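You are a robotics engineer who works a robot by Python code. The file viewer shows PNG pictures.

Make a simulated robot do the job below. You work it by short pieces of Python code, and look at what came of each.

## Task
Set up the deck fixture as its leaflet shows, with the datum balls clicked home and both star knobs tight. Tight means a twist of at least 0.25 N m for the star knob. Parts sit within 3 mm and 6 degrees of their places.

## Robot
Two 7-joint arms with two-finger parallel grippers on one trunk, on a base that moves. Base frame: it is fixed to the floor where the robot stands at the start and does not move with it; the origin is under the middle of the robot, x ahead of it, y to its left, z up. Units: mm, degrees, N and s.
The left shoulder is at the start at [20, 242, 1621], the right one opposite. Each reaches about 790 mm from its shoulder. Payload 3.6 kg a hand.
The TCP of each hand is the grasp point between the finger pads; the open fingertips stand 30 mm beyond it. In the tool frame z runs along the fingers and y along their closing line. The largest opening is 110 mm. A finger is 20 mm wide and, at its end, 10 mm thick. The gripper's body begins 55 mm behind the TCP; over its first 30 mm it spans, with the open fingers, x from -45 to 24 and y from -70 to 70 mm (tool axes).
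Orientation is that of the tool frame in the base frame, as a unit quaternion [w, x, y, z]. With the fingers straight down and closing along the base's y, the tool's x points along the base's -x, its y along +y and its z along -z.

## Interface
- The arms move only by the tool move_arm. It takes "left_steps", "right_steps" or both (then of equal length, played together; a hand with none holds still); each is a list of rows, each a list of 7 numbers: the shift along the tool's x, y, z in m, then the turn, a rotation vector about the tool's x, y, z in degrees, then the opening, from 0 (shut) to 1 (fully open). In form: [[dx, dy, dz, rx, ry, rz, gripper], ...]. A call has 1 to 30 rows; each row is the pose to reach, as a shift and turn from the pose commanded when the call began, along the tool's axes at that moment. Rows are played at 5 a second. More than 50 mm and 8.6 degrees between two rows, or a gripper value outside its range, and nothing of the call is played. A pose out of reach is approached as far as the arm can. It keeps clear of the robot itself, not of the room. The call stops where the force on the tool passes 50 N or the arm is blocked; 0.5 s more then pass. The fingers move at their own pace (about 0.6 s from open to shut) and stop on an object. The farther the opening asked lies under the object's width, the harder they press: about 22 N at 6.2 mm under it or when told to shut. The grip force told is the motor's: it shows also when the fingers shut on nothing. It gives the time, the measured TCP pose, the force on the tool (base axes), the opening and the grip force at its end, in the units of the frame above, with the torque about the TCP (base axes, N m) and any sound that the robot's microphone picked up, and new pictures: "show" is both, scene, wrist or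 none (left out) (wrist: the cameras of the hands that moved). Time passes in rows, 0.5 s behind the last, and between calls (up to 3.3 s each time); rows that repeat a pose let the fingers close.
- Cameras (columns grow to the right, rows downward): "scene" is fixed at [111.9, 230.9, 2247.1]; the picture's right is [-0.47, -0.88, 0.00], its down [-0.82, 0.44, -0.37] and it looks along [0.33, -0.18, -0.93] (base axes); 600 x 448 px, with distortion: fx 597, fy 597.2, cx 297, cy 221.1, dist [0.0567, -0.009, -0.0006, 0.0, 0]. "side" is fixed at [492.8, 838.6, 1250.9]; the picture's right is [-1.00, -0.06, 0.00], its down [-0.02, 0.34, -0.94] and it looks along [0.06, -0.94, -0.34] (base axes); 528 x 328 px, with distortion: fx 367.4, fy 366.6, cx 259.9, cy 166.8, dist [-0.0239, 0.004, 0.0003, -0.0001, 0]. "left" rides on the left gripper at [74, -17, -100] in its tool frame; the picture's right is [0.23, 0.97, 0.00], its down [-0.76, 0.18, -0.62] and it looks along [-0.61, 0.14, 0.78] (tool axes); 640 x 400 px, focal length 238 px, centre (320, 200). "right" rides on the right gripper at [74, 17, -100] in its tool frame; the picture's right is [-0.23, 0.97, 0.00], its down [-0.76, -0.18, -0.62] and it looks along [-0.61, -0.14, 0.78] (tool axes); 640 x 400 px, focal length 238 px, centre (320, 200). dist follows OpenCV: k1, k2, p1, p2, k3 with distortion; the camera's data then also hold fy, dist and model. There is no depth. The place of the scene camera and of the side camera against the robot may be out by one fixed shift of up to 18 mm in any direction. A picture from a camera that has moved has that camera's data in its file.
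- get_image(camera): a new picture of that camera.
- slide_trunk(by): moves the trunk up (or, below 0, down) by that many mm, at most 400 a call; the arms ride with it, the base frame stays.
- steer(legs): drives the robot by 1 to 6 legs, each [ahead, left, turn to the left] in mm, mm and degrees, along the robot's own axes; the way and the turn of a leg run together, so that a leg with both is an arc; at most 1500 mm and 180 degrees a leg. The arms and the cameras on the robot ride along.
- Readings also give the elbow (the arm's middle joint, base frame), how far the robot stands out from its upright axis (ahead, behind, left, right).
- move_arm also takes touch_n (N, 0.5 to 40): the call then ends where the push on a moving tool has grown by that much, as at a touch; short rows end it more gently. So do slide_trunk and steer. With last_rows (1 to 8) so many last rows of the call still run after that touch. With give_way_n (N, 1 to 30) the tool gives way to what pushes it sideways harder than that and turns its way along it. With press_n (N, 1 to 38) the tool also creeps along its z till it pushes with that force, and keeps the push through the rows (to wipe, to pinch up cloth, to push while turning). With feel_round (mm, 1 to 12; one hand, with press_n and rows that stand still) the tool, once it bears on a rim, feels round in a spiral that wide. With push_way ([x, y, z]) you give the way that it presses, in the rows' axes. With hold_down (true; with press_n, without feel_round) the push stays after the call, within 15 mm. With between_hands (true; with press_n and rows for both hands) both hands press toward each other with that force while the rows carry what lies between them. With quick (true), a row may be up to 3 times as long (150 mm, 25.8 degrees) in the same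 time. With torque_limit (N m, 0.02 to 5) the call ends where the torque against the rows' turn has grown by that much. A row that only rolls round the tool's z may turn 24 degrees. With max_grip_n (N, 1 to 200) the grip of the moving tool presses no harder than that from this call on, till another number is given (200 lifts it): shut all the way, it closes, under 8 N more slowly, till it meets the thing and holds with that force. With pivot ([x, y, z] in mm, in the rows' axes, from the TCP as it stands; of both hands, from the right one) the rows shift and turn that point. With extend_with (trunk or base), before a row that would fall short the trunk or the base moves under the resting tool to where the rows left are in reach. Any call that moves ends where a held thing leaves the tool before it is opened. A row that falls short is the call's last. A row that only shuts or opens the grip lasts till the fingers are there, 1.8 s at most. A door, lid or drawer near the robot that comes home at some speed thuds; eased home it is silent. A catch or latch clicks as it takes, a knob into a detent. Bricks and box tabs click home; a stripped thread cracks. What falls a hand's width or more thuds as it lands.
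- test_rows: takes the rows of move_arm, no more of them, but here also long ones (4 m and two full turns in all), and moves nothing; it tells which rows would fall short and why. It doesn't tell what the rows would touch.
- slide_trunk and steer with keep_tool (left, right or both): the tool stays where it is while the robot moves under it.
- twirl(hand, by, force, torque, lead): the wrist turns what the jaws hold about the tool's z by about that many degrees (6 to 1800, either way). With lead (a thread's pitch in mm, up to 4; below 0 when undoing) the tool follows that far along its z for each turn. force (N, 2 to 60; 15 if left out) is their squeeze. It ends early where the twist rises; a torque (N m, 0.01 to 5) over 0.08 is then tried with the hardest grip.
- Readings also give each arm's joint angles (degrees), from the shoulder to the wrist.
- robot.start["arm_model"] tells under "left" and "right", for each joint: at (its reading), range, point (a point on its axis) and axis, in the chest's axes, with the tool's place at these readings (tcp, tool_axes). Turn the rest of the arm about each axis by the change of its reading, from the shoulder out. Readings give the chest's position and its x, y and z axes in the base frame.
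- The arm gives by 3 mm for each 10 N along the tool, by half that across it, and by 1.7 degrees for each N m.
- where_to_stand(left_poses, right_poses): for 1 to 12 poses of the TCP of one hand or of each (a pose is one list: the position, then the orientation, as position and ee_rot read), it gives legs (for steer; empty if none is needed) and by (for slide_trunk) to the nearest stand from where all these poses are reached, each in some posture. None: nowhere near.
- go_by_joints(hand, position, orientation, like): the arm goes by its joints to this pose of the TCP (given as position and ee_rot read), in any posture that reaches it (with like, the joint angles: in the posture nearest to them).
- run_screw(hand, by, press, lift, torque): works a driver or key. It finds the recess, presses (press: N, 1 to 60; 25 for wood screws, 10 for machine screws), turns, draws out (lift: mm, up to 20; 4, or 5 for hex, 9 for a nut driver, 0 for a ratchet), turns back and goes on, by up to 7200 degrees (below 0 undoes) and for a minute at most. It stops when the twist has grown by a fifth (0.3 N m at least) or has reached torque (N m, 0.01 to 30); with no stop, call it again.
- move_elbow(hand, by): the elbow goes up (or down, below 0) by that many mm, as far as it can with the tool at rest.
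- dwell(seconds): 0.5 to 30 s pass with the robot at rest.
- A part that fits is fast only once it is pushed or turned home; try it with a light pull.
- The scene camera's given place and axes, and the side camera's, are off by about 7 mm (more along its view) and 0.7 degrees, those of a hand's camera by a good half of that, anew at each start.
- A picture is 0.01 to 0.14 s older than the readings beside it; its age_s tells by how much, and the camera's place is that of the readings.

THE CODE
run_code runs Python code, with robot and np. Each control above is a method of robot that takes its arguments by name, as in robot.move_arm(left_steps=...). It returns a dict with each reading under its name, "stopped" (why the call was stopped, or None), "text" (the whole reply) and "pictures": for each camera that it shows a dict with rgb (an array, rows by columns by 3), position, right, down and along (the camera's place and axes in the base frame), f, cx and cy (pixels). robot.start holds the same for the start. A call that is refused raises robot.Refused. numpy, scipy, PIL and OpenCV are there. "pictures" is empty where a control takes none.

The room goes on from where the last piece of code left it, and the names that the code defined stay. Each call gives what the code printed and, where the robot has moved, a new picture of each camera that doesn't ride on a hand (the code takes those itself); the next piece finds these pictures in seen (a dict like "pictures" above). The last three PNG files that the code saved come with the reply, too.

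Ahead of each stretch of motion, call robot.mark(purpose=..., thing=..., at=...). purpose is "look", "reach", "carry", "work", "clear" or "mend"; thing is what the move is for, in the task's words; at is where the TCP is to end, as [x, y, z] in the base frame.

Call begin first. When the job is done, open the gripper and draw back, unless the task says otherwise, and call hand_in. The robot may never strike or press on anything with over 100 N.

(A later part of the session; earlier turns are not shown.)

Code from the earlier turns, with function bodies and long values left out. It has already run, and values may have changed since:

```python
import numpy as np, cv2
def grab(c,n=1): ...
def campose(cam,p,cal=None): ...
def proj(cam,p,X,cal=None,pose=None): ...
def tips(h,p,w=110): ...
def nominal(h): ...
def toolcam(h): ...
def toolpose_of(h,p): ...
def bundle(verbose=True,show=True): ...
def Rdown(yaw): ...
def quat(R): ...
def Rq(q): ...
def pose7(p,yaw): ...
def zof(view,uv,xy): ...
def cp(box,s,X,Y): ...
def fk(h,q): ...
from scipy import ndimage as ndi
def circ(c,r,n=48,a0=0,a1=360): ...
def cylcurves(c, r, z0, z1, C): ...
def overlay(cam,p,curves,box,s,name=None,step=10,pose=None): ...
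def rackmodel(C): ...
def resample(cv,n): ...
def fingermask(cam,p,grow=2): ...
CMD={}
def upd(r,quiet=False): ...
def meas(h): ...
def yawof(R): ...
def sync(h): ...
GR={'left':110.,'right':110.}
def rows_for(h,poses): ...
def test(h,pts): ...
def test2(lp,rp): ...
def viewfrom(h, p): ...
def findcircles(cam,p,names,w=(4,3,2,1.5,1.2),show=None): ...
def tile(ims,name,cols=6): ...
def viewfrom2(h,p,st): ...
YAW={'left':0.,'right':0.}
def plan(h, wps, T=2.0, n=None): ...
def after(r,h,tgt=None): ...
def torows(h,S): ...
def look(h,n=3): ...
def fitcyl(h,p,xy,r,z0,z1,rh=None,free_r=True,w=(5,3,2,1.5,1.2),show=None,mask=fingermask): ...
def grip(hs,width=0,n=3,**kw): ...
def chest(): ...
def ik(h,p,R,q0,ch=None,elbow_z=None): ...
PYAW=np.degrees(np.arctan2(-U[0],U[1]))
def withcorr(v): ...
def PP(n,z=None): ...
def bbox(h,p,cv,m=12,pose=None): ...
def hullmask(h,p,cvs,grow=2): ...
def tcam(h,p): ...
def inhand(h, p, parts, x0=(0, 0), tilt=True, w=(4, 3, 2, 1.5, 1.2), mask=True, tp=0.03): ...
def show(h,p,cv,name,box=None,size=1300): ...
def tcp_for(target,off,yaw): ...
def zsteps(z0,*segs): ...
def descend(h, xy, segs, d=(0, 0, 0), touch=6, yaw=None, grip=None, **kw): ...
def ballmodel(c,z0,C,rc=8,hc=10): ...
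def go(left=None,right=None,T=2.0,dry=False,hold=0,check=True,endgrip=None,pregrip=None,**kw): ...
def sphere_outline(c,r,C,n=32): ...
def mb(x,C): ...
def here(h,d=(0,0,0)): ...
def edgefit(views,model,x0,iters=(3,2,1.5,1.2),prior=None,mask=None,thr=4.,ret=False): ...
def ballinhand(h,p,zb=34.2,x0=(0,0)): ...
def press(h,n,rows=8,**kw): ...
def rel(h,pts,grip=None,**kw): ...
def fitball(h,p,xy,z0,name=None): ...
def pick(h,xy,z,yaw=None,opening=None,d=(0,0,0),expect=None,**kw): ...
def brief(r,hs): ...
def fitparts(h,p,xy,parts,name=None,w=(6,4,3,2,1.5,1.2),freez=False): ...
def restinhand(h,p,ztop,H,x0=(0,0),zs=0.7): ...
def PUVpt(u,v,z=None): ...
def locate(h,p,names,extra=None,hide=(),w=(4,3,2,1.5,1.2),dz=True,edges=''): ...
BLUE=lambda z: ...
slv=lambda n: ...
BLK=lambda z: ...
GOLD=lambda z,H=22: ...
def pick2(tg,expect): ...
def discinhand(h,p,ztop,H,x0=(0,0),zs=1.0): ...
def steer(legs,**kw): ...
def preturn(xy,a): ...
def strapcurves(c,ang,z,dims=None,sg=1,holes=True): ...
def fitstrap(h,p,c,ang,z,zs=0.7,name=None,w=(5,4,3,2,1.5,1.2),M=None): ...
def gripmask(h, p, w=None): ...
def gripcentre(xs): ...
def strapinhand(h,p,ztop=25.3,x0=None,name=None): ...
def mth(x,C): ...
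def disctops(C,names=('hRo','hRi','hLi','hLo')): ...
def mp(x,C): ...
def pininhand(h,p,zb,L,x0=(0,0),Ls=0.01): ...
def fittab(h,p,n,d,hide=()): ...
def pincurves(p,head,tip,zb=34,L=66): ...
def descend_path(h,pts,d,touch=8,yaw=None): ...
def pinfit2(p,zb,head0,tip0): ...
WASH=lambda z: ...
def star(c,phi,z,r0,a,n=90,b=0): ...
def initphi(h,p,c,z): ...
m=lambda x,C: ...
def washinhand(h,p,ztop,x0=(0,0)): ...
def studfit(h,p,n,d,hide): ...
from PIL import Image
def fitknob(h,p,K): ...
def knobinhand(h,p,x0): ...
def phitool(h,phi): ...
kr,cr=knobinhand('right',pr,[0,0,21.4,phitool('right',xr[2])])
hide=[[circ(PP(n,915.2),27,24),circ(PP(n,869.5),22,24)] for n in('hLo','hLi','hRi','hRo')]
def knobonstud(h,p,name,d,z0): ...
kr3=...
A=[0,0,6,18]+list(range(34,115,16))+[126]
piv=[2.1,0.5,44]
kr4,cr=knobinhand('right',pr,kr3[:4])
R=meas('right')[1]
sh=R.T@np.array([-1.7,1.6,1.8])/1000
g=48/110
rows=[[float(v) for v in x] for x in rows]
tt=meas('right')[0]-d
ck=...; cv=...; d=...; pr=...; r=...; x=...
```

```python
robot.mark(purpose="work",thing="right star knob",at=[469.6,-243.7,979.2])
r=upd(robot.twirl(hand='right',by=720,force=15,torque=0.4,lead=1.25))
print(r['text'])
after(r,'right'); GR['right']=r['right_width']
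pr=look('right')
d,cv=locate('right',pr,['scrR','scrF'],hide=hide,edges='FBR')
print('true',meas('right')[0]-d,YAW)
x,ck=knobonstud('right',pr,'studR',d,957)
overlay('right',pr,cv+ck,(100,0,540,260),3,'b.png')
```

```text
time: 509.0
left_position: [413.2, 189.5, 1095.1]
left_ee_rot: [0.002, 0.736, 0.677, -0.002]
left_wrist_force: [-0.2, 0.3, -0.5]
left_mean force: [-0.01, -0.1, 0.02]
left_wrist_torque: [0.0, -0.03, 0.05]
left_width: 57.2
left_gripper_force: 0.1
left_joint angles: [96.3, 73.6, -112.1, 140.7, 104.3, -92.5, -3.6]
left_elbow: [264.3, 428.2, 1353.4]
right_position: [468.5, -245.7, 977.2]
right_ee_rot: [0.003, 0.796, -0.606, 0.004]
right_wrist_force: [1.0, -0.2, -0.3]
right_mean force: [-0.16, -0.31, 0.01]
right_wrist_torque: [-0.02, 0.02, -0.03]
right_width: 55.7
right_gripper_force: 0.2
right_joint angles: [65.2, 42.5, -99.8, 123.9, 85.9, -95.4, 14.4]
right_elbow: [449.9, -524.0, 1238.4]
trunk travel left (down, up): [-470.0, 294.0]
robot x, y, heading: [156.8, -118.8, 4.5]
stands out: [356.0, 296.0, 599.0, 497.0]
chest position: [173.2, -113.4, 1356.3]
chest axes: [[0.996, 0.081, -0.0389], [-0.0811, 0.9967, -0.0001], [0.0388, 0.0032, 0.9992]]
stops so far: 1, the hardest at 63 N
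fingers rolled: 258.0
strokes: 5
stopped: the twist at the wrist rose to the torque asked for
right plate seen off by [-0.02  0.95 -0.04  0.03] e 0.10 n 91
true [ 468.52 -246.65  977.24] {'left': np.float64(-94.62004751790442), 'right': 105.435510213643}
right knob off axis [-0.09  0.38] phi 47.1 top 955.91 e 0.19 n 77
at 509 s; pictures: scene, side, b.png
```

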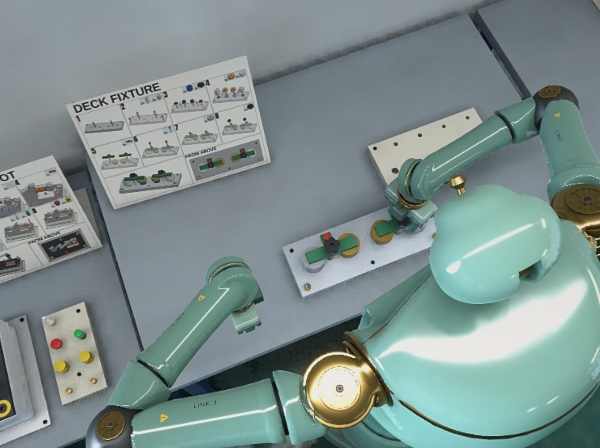

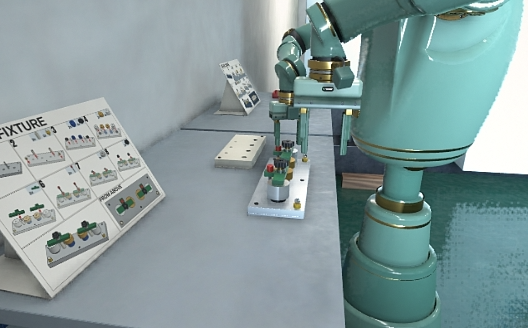

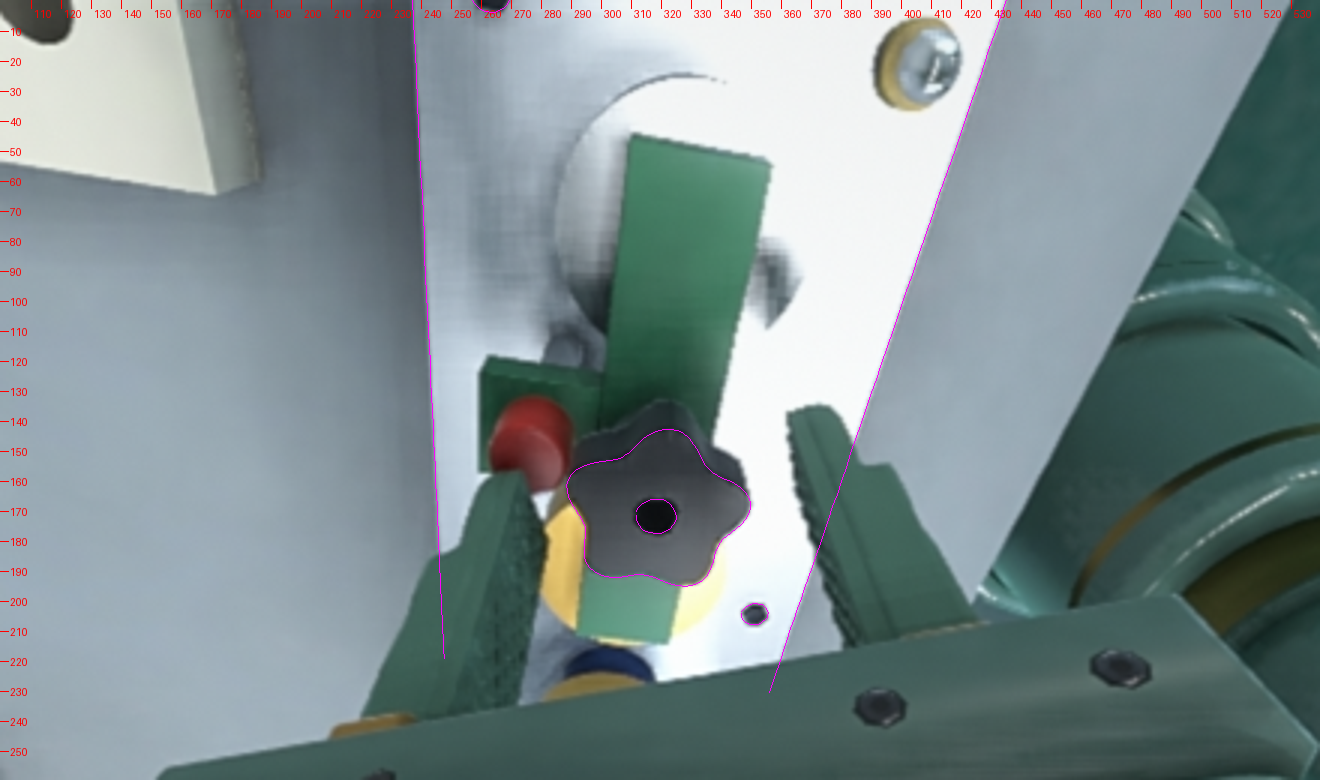

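```python
prT=pr; dT=d
here('right'); p0=CMD['right'][0]
Wr=[([p0[0],p0[1],1025],None,None,18),([490,-330,1075],95,None),([500,-430,1100],84,None)]
S=go(right=Wr,dry=True); print(S['right'].round(0))
robot.mark(purpose="clear",thing="right star knob",at=[500,-430,1100])
r=go(right=Wr)
pl=look('left'); pr=look('right')
Image.fromarray(np.vstack([pl['rgb'],pr['rgb']]).astype(np.uint8)).resize((1280,1600),Image.LANCZOS).save('c.png')
sc=grab('scene',5); sd=grab('side',5)
Image.fromarray(sc['rgb'].astype(np.uint8)).crop((270,180,450,310)).resize((1260,910),Image.LANCZOS).save('a.png')
Image.fromarray(sc['rgb'].astype(np.uint8)).crop((60,50,280,215)).resize((1320,990),Image.LANCZOS).save('b.png')
```

```text
10 rows; every row is in reach
[[ 468. -246.  981.  105.   56.]
 [ 468. -246.  994.  105.   56.]
 [ 469. -246. 1011.  105.   56.]
 [ 472. -258. 1029.  104.   56.]
 [ 478. -285. 1048.  101.   56.]
 [ 486. -319. 1067.   96.   56.]
 [ 492. -355. 1081.   92.   56.]
 [ 496. -393. 1091.   88.   56.]
 [ 499. -420. 1098.   85.   56.]
 [ 500. -430. 1100.   84.   56.]]
right t=511.5 p=[497.7, -431.0, 1102.0] yaw=83.7 F=[-0.4, -0.6, -0.3] T=[0.04, -0.01, 0.02] w=55.7 g=0.0 elbow=[314.8, -650.4, 1337.3] q=[79.9, 80.9, -90.5, 131.0, 110.2, -97.9, 1.7]
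at 511 s; pictures: scene, side, c.png, a.png, b.png
```

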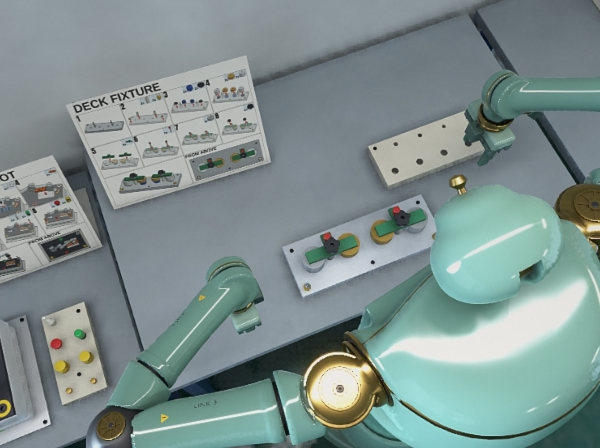

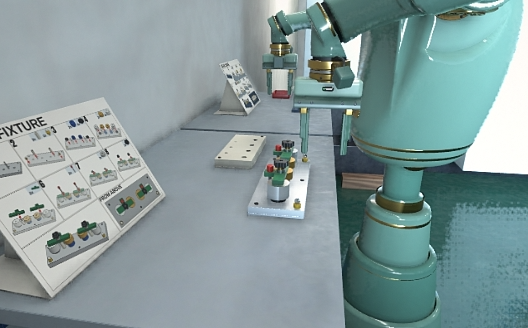

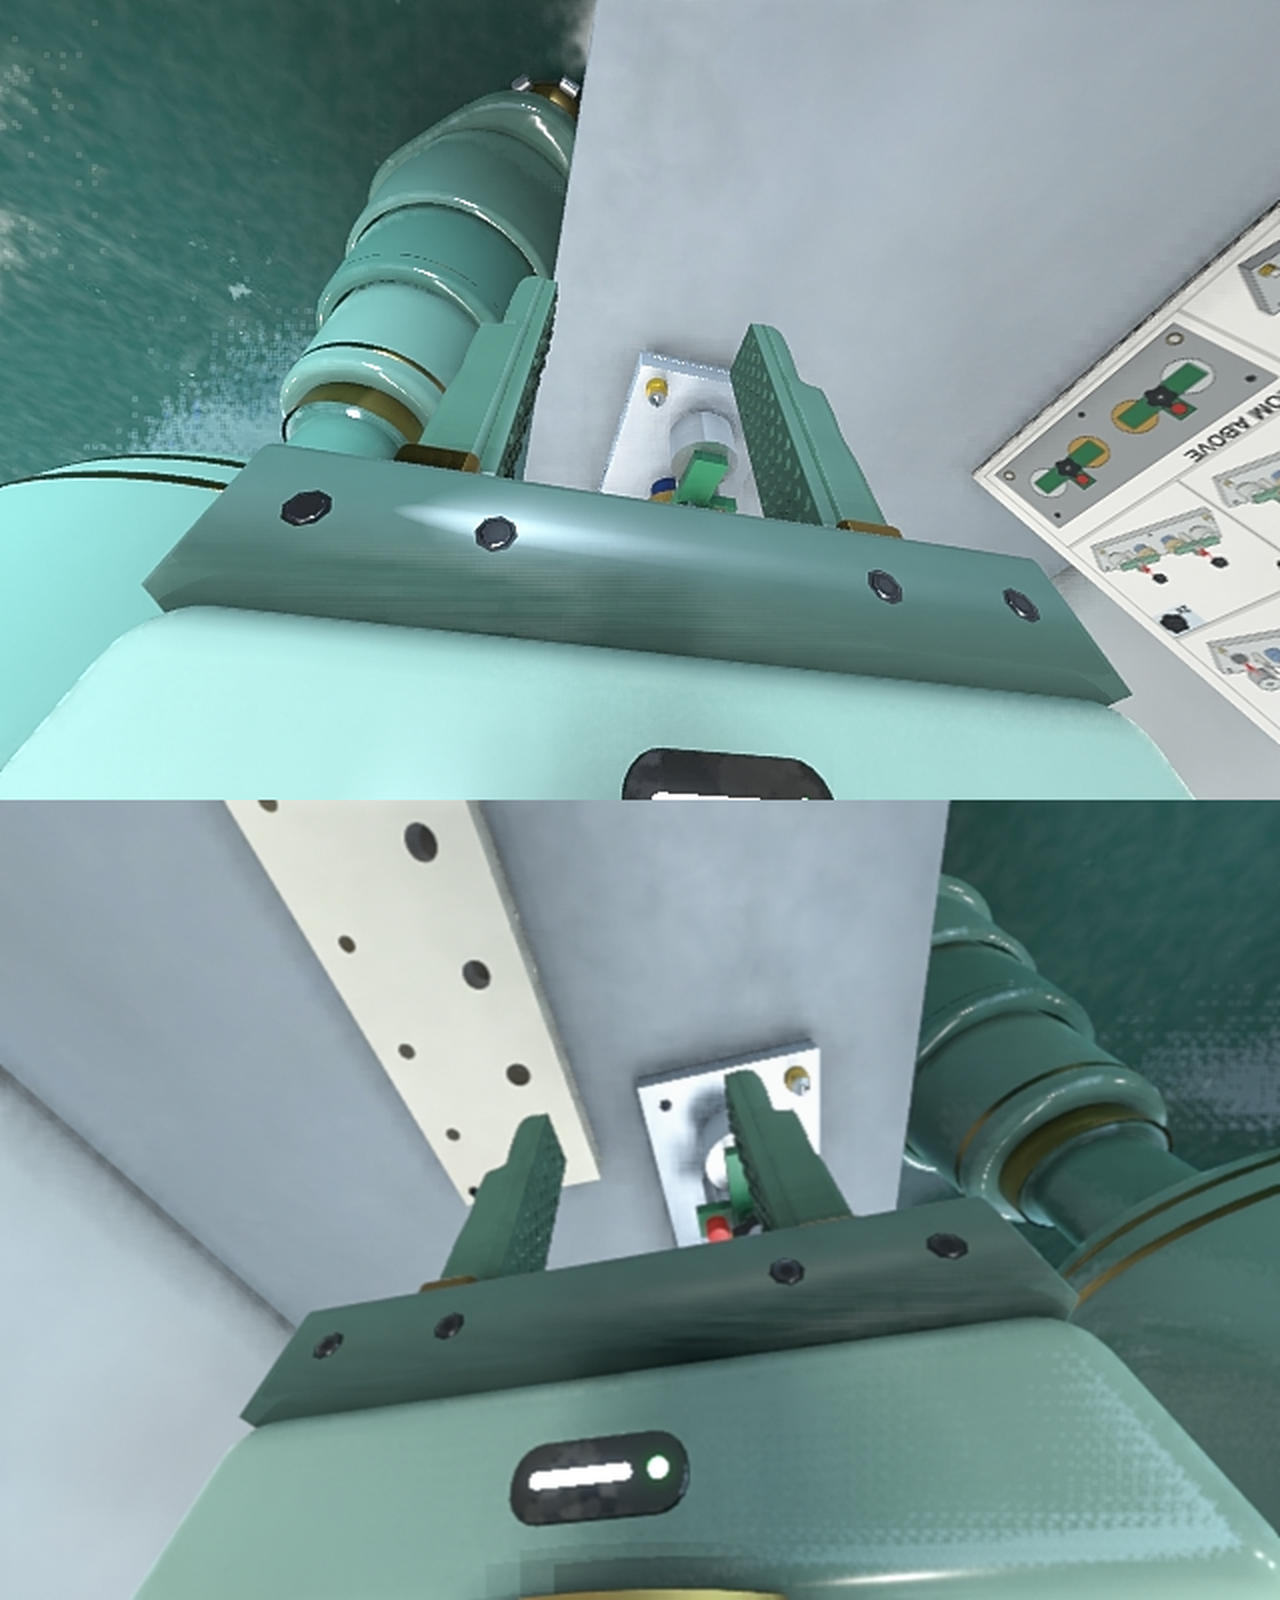

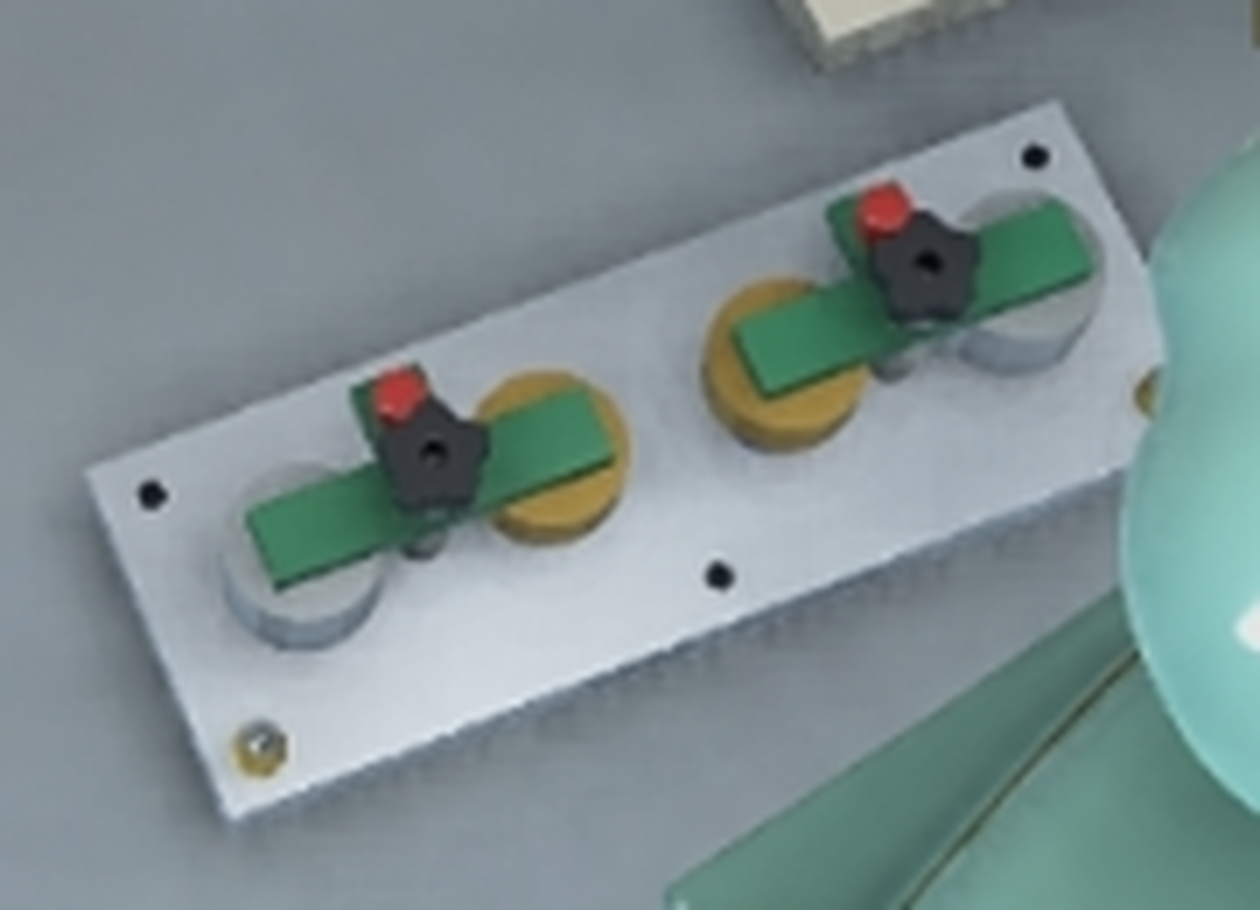

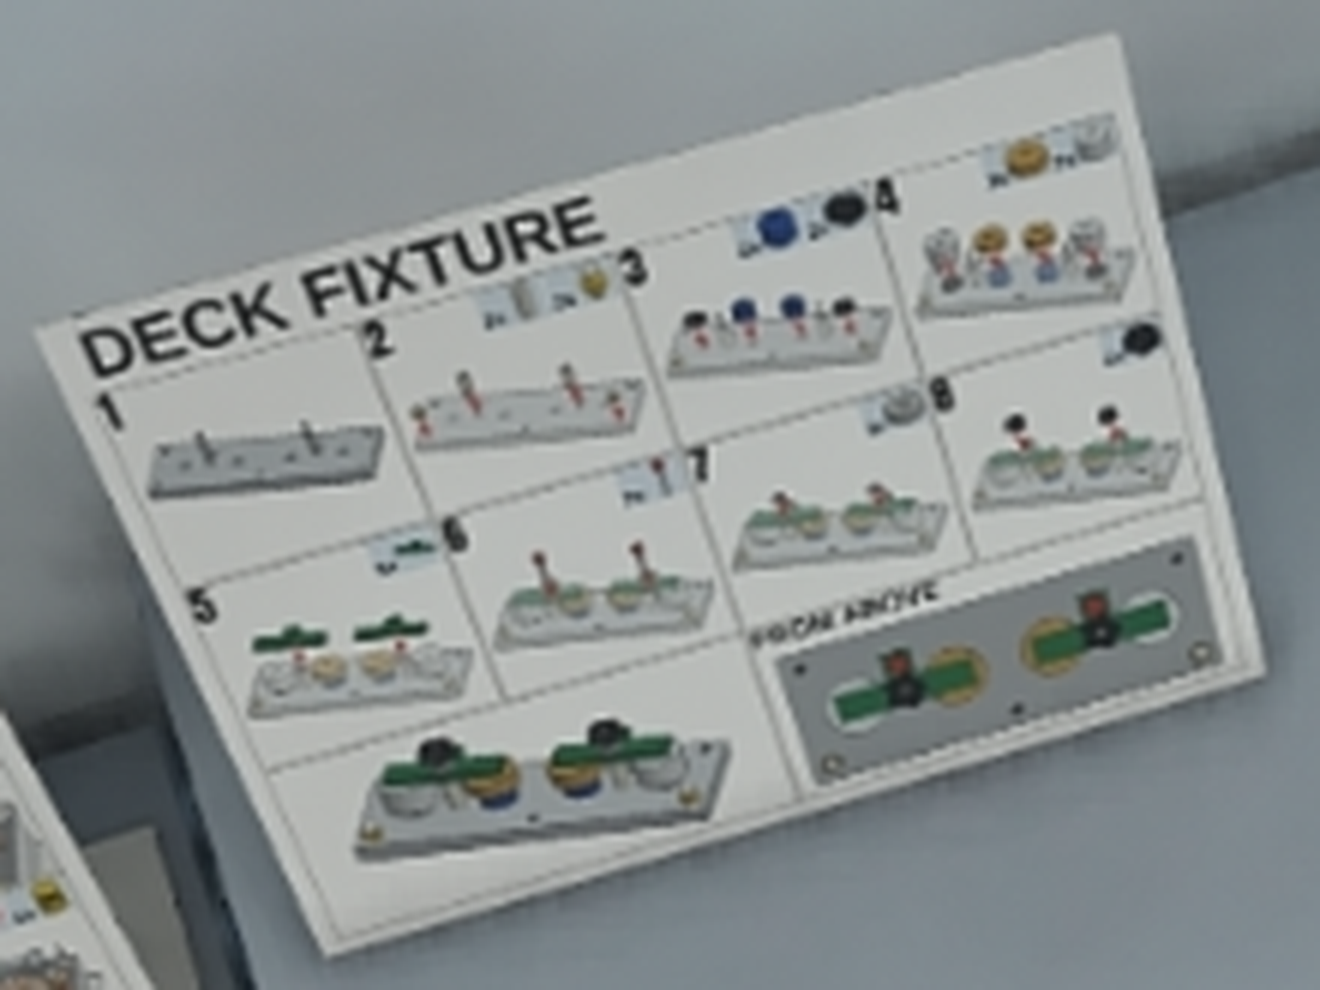

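```python
def model(dd,C):
    cv=[]
    for n in('hLo','hLi','hRi','hRo'): cv.append(circ(PP(n,915.2)+dd,25,48))
    for n in('pL','pR'): cv.append(circ(PP(n,943)+dd,8.5,24))
    for n in('dL','dR'): cv.append(circ(PP(n,869.5)+dd,9,24))
    return cv
overlay('right',prT,model(dT,None),(200,0,460,250),5,'a.png')
# strap directions against the plate's edges, from the scene picture
im=sc['rgb'].astype(float); G=(im[...,1]-np.maximum(im[...,0],im[...,2]))
big=cv2.resize(G,None,fx=8,fy=8,interpolation=cv2.INTER_CUBIC)
for n in('studL','studR'):
    c=PP(n,927); u=np.array([-np.sin(np.radians(PYAW)),np.cos(np.radians(PYAW)),0]); v=np.array([np.cos(np.radians(PYAW)),np.sin(np.radians(PYAW)),0])
    res=[]
    for a in(-50,-44,-38,38,44,50):
        s=np.linspace(0,22,89); uv=proj('scene',sc,c+a*u+s[:,None]*v); g=ndi.map_coordinates(G,[uv[:,1],uv[:,0]],order=3)
        k=np.argmax(g<g[:12].mean()/2); res.append((a,s[k]))
    res=np.array(res); print(n,res[:,1],'turn %.1f deg'%np.degrees(np.arctan(np.polyfit(res[:,0],res[:,1],1)[0])))
Image.fromarray(sd['rgb'].astype(np.uint8)).crop((240,130,320,222)).resize((960,1104),Image.LANCZOS).save('b.png')
```

```text
studL [13.75 13.5  13.5  13.75 13.75 13.75] turn 0.1 deg
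studR [13.5  13.75 13.5  14.75 15.   15.  ] turn 0.9 deg
at 511 s; pictures: a.png, b.png
```

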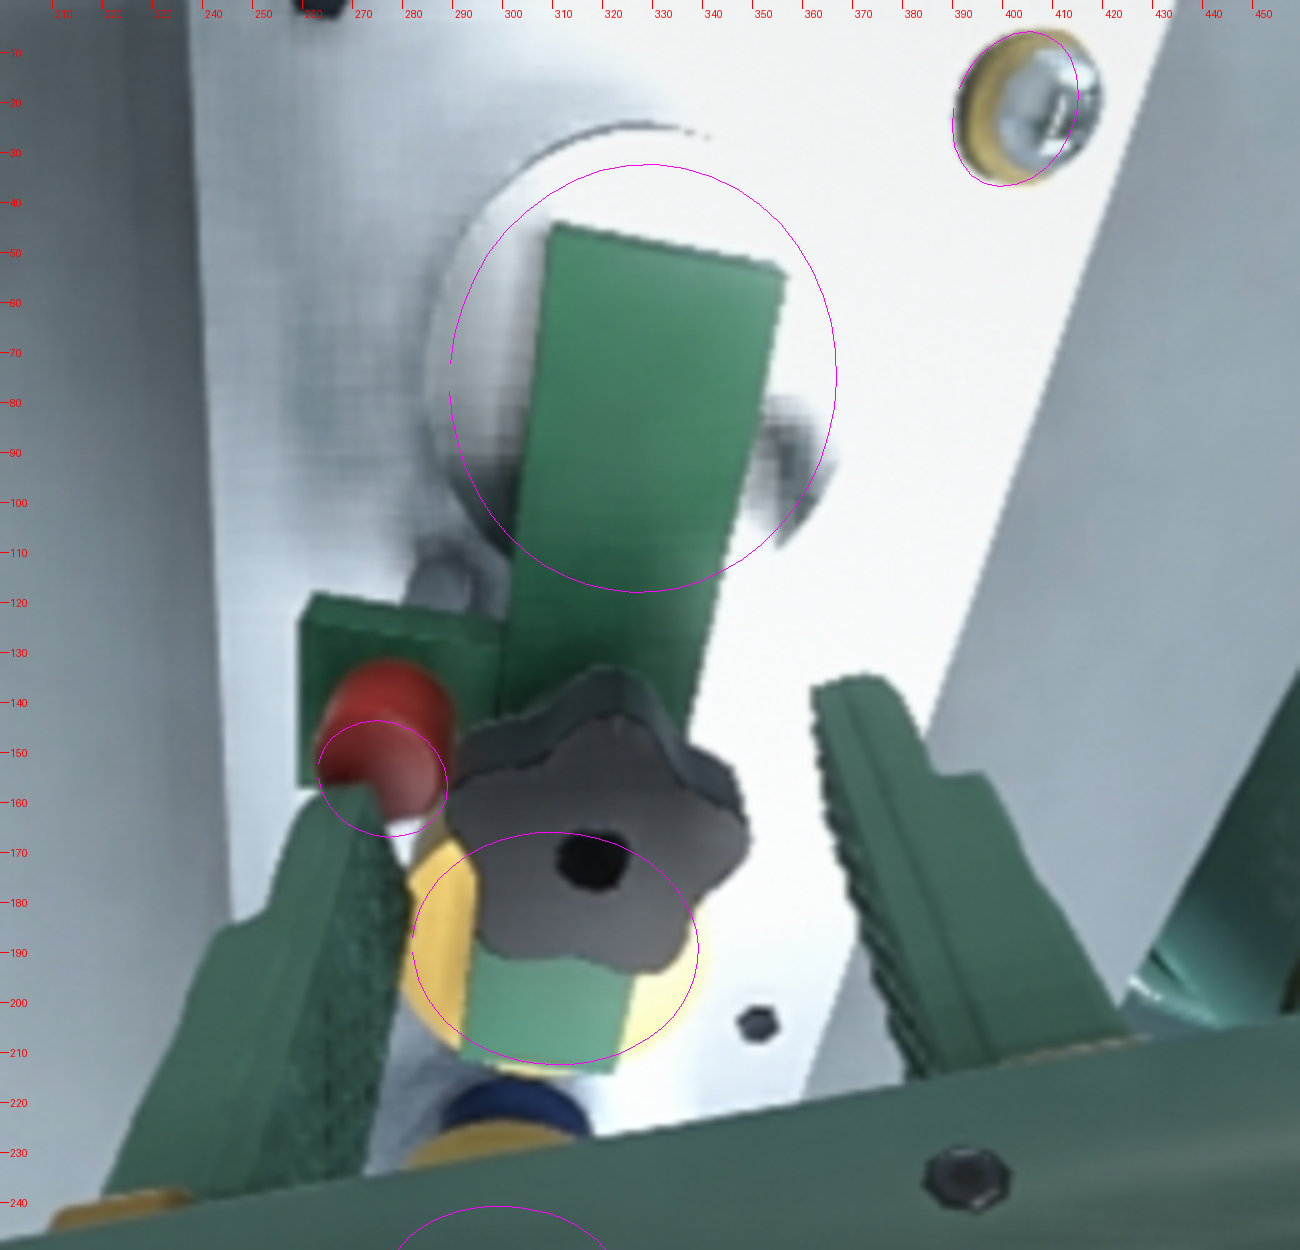

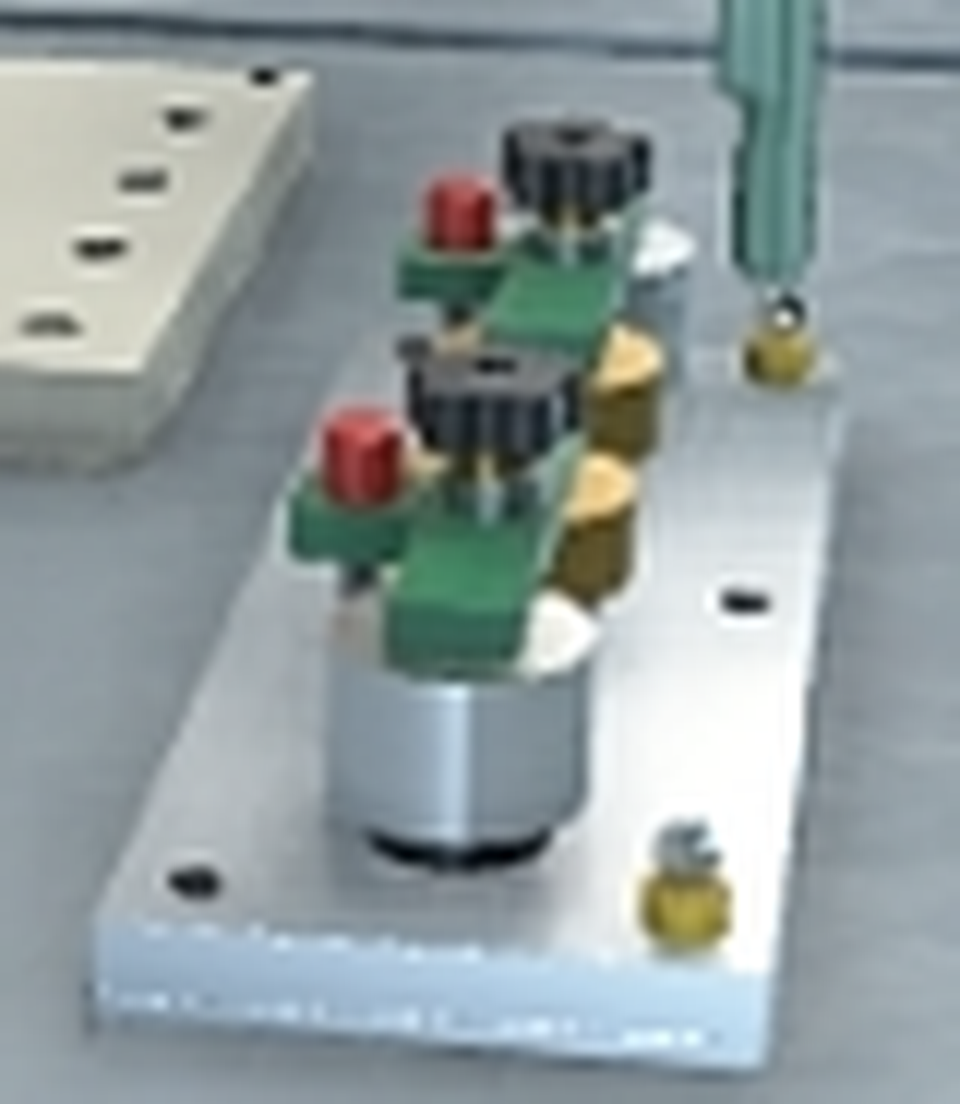

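```python
Gm=ndi.binary_dilation((G>18),iterations=1)
out=[];allc=[]
def mp(x,C): return [circ(PP(n,869.5)+np.array([x[0],x[1],0]),4.5,16) for n in('scrL','scrR','scrF')]
x0,e,k=edgefit([('scene',sc,None)],mp,[0,0],prior=[3,3],ret=True,iters=(2,1.5,1.2)); print('plate',x0,e,k)
for n in('hLo','hLi','hRi','hRo'):
    c=PP(n,915.2)+np.array([*x0,0])
    m=lambda x,C: cylcurves(c[:2]+x[:2],x[2],915.2-(36 if n[-1]=='o' else 18),915.2,C)[:1]
    x,e,k=edgefit([('scene',sc,None)],m,[0,0,27],prior=[3,3,1],mask=lambda a,b:Gm,ret=True,iters=(1.5,1.2,1),thr=2); print(n,x,'e %.2f n %d'%(e,k)); allc+=m(x,campose('scene',sc)[0])
overlay('scene',sc,allc,(280,190,440,300),8,'a.png')
Gw=fingermask('right',prT)
for n in('hRo','hRi'):
    c=PP(n,915.2)+dT
    m=lambda x,C:[circ([c[0]+x[0],c[1]+x[1],c[2]],x[2],64)]
    x,e,k=edgefit([('right',prT,None)],m,[0,0,27.5],prior=[3,3,1],mask=lambda a,b:Gw,ret=True,iters=(4,3,2,1.5)); print('wrist',n,x,'e %.2f n %d'%(e,k))
```

```text
plate [-0.52 -0.1 ] 0.07716202790960427 46
hLo [ 0.68  1.27 27.76] e 0.14 n 34
hLi [ 0.49  0.94 27.9 ] e 0.06 n 33
hRi [ 1.08  0.71 27.8 ] e 0.06 n 29
hRo [ 0.5   0.73 27.82] e 0.08 n 34
wrist hRo [ 0.29 -0.41 27.75] e 0.07 n 29
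wrist hRi [ 0.97 -0.2  27.94] e 0.13 n 22
at 511 s; pictures: a.png
```

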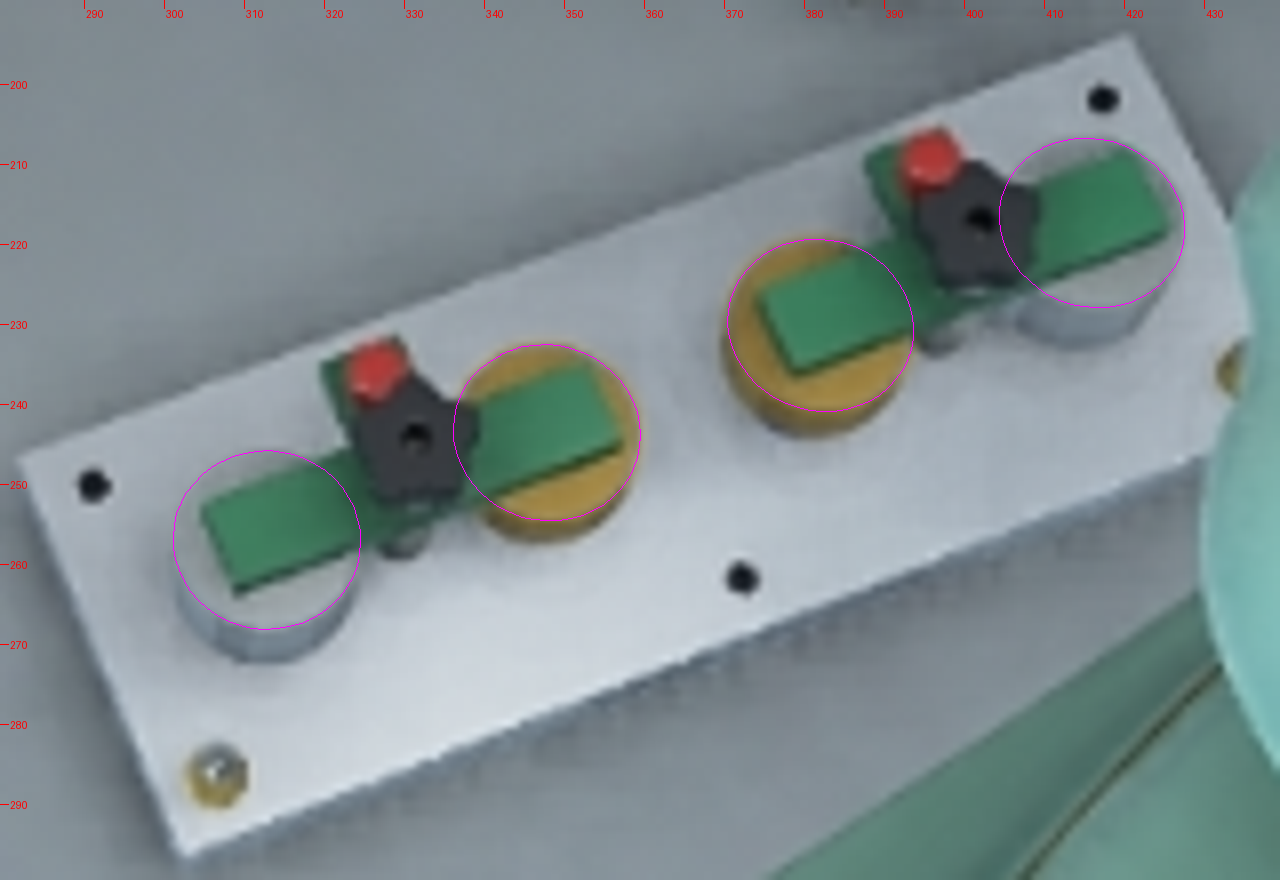

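Request:
hand_in()

```text
Handed in.
```

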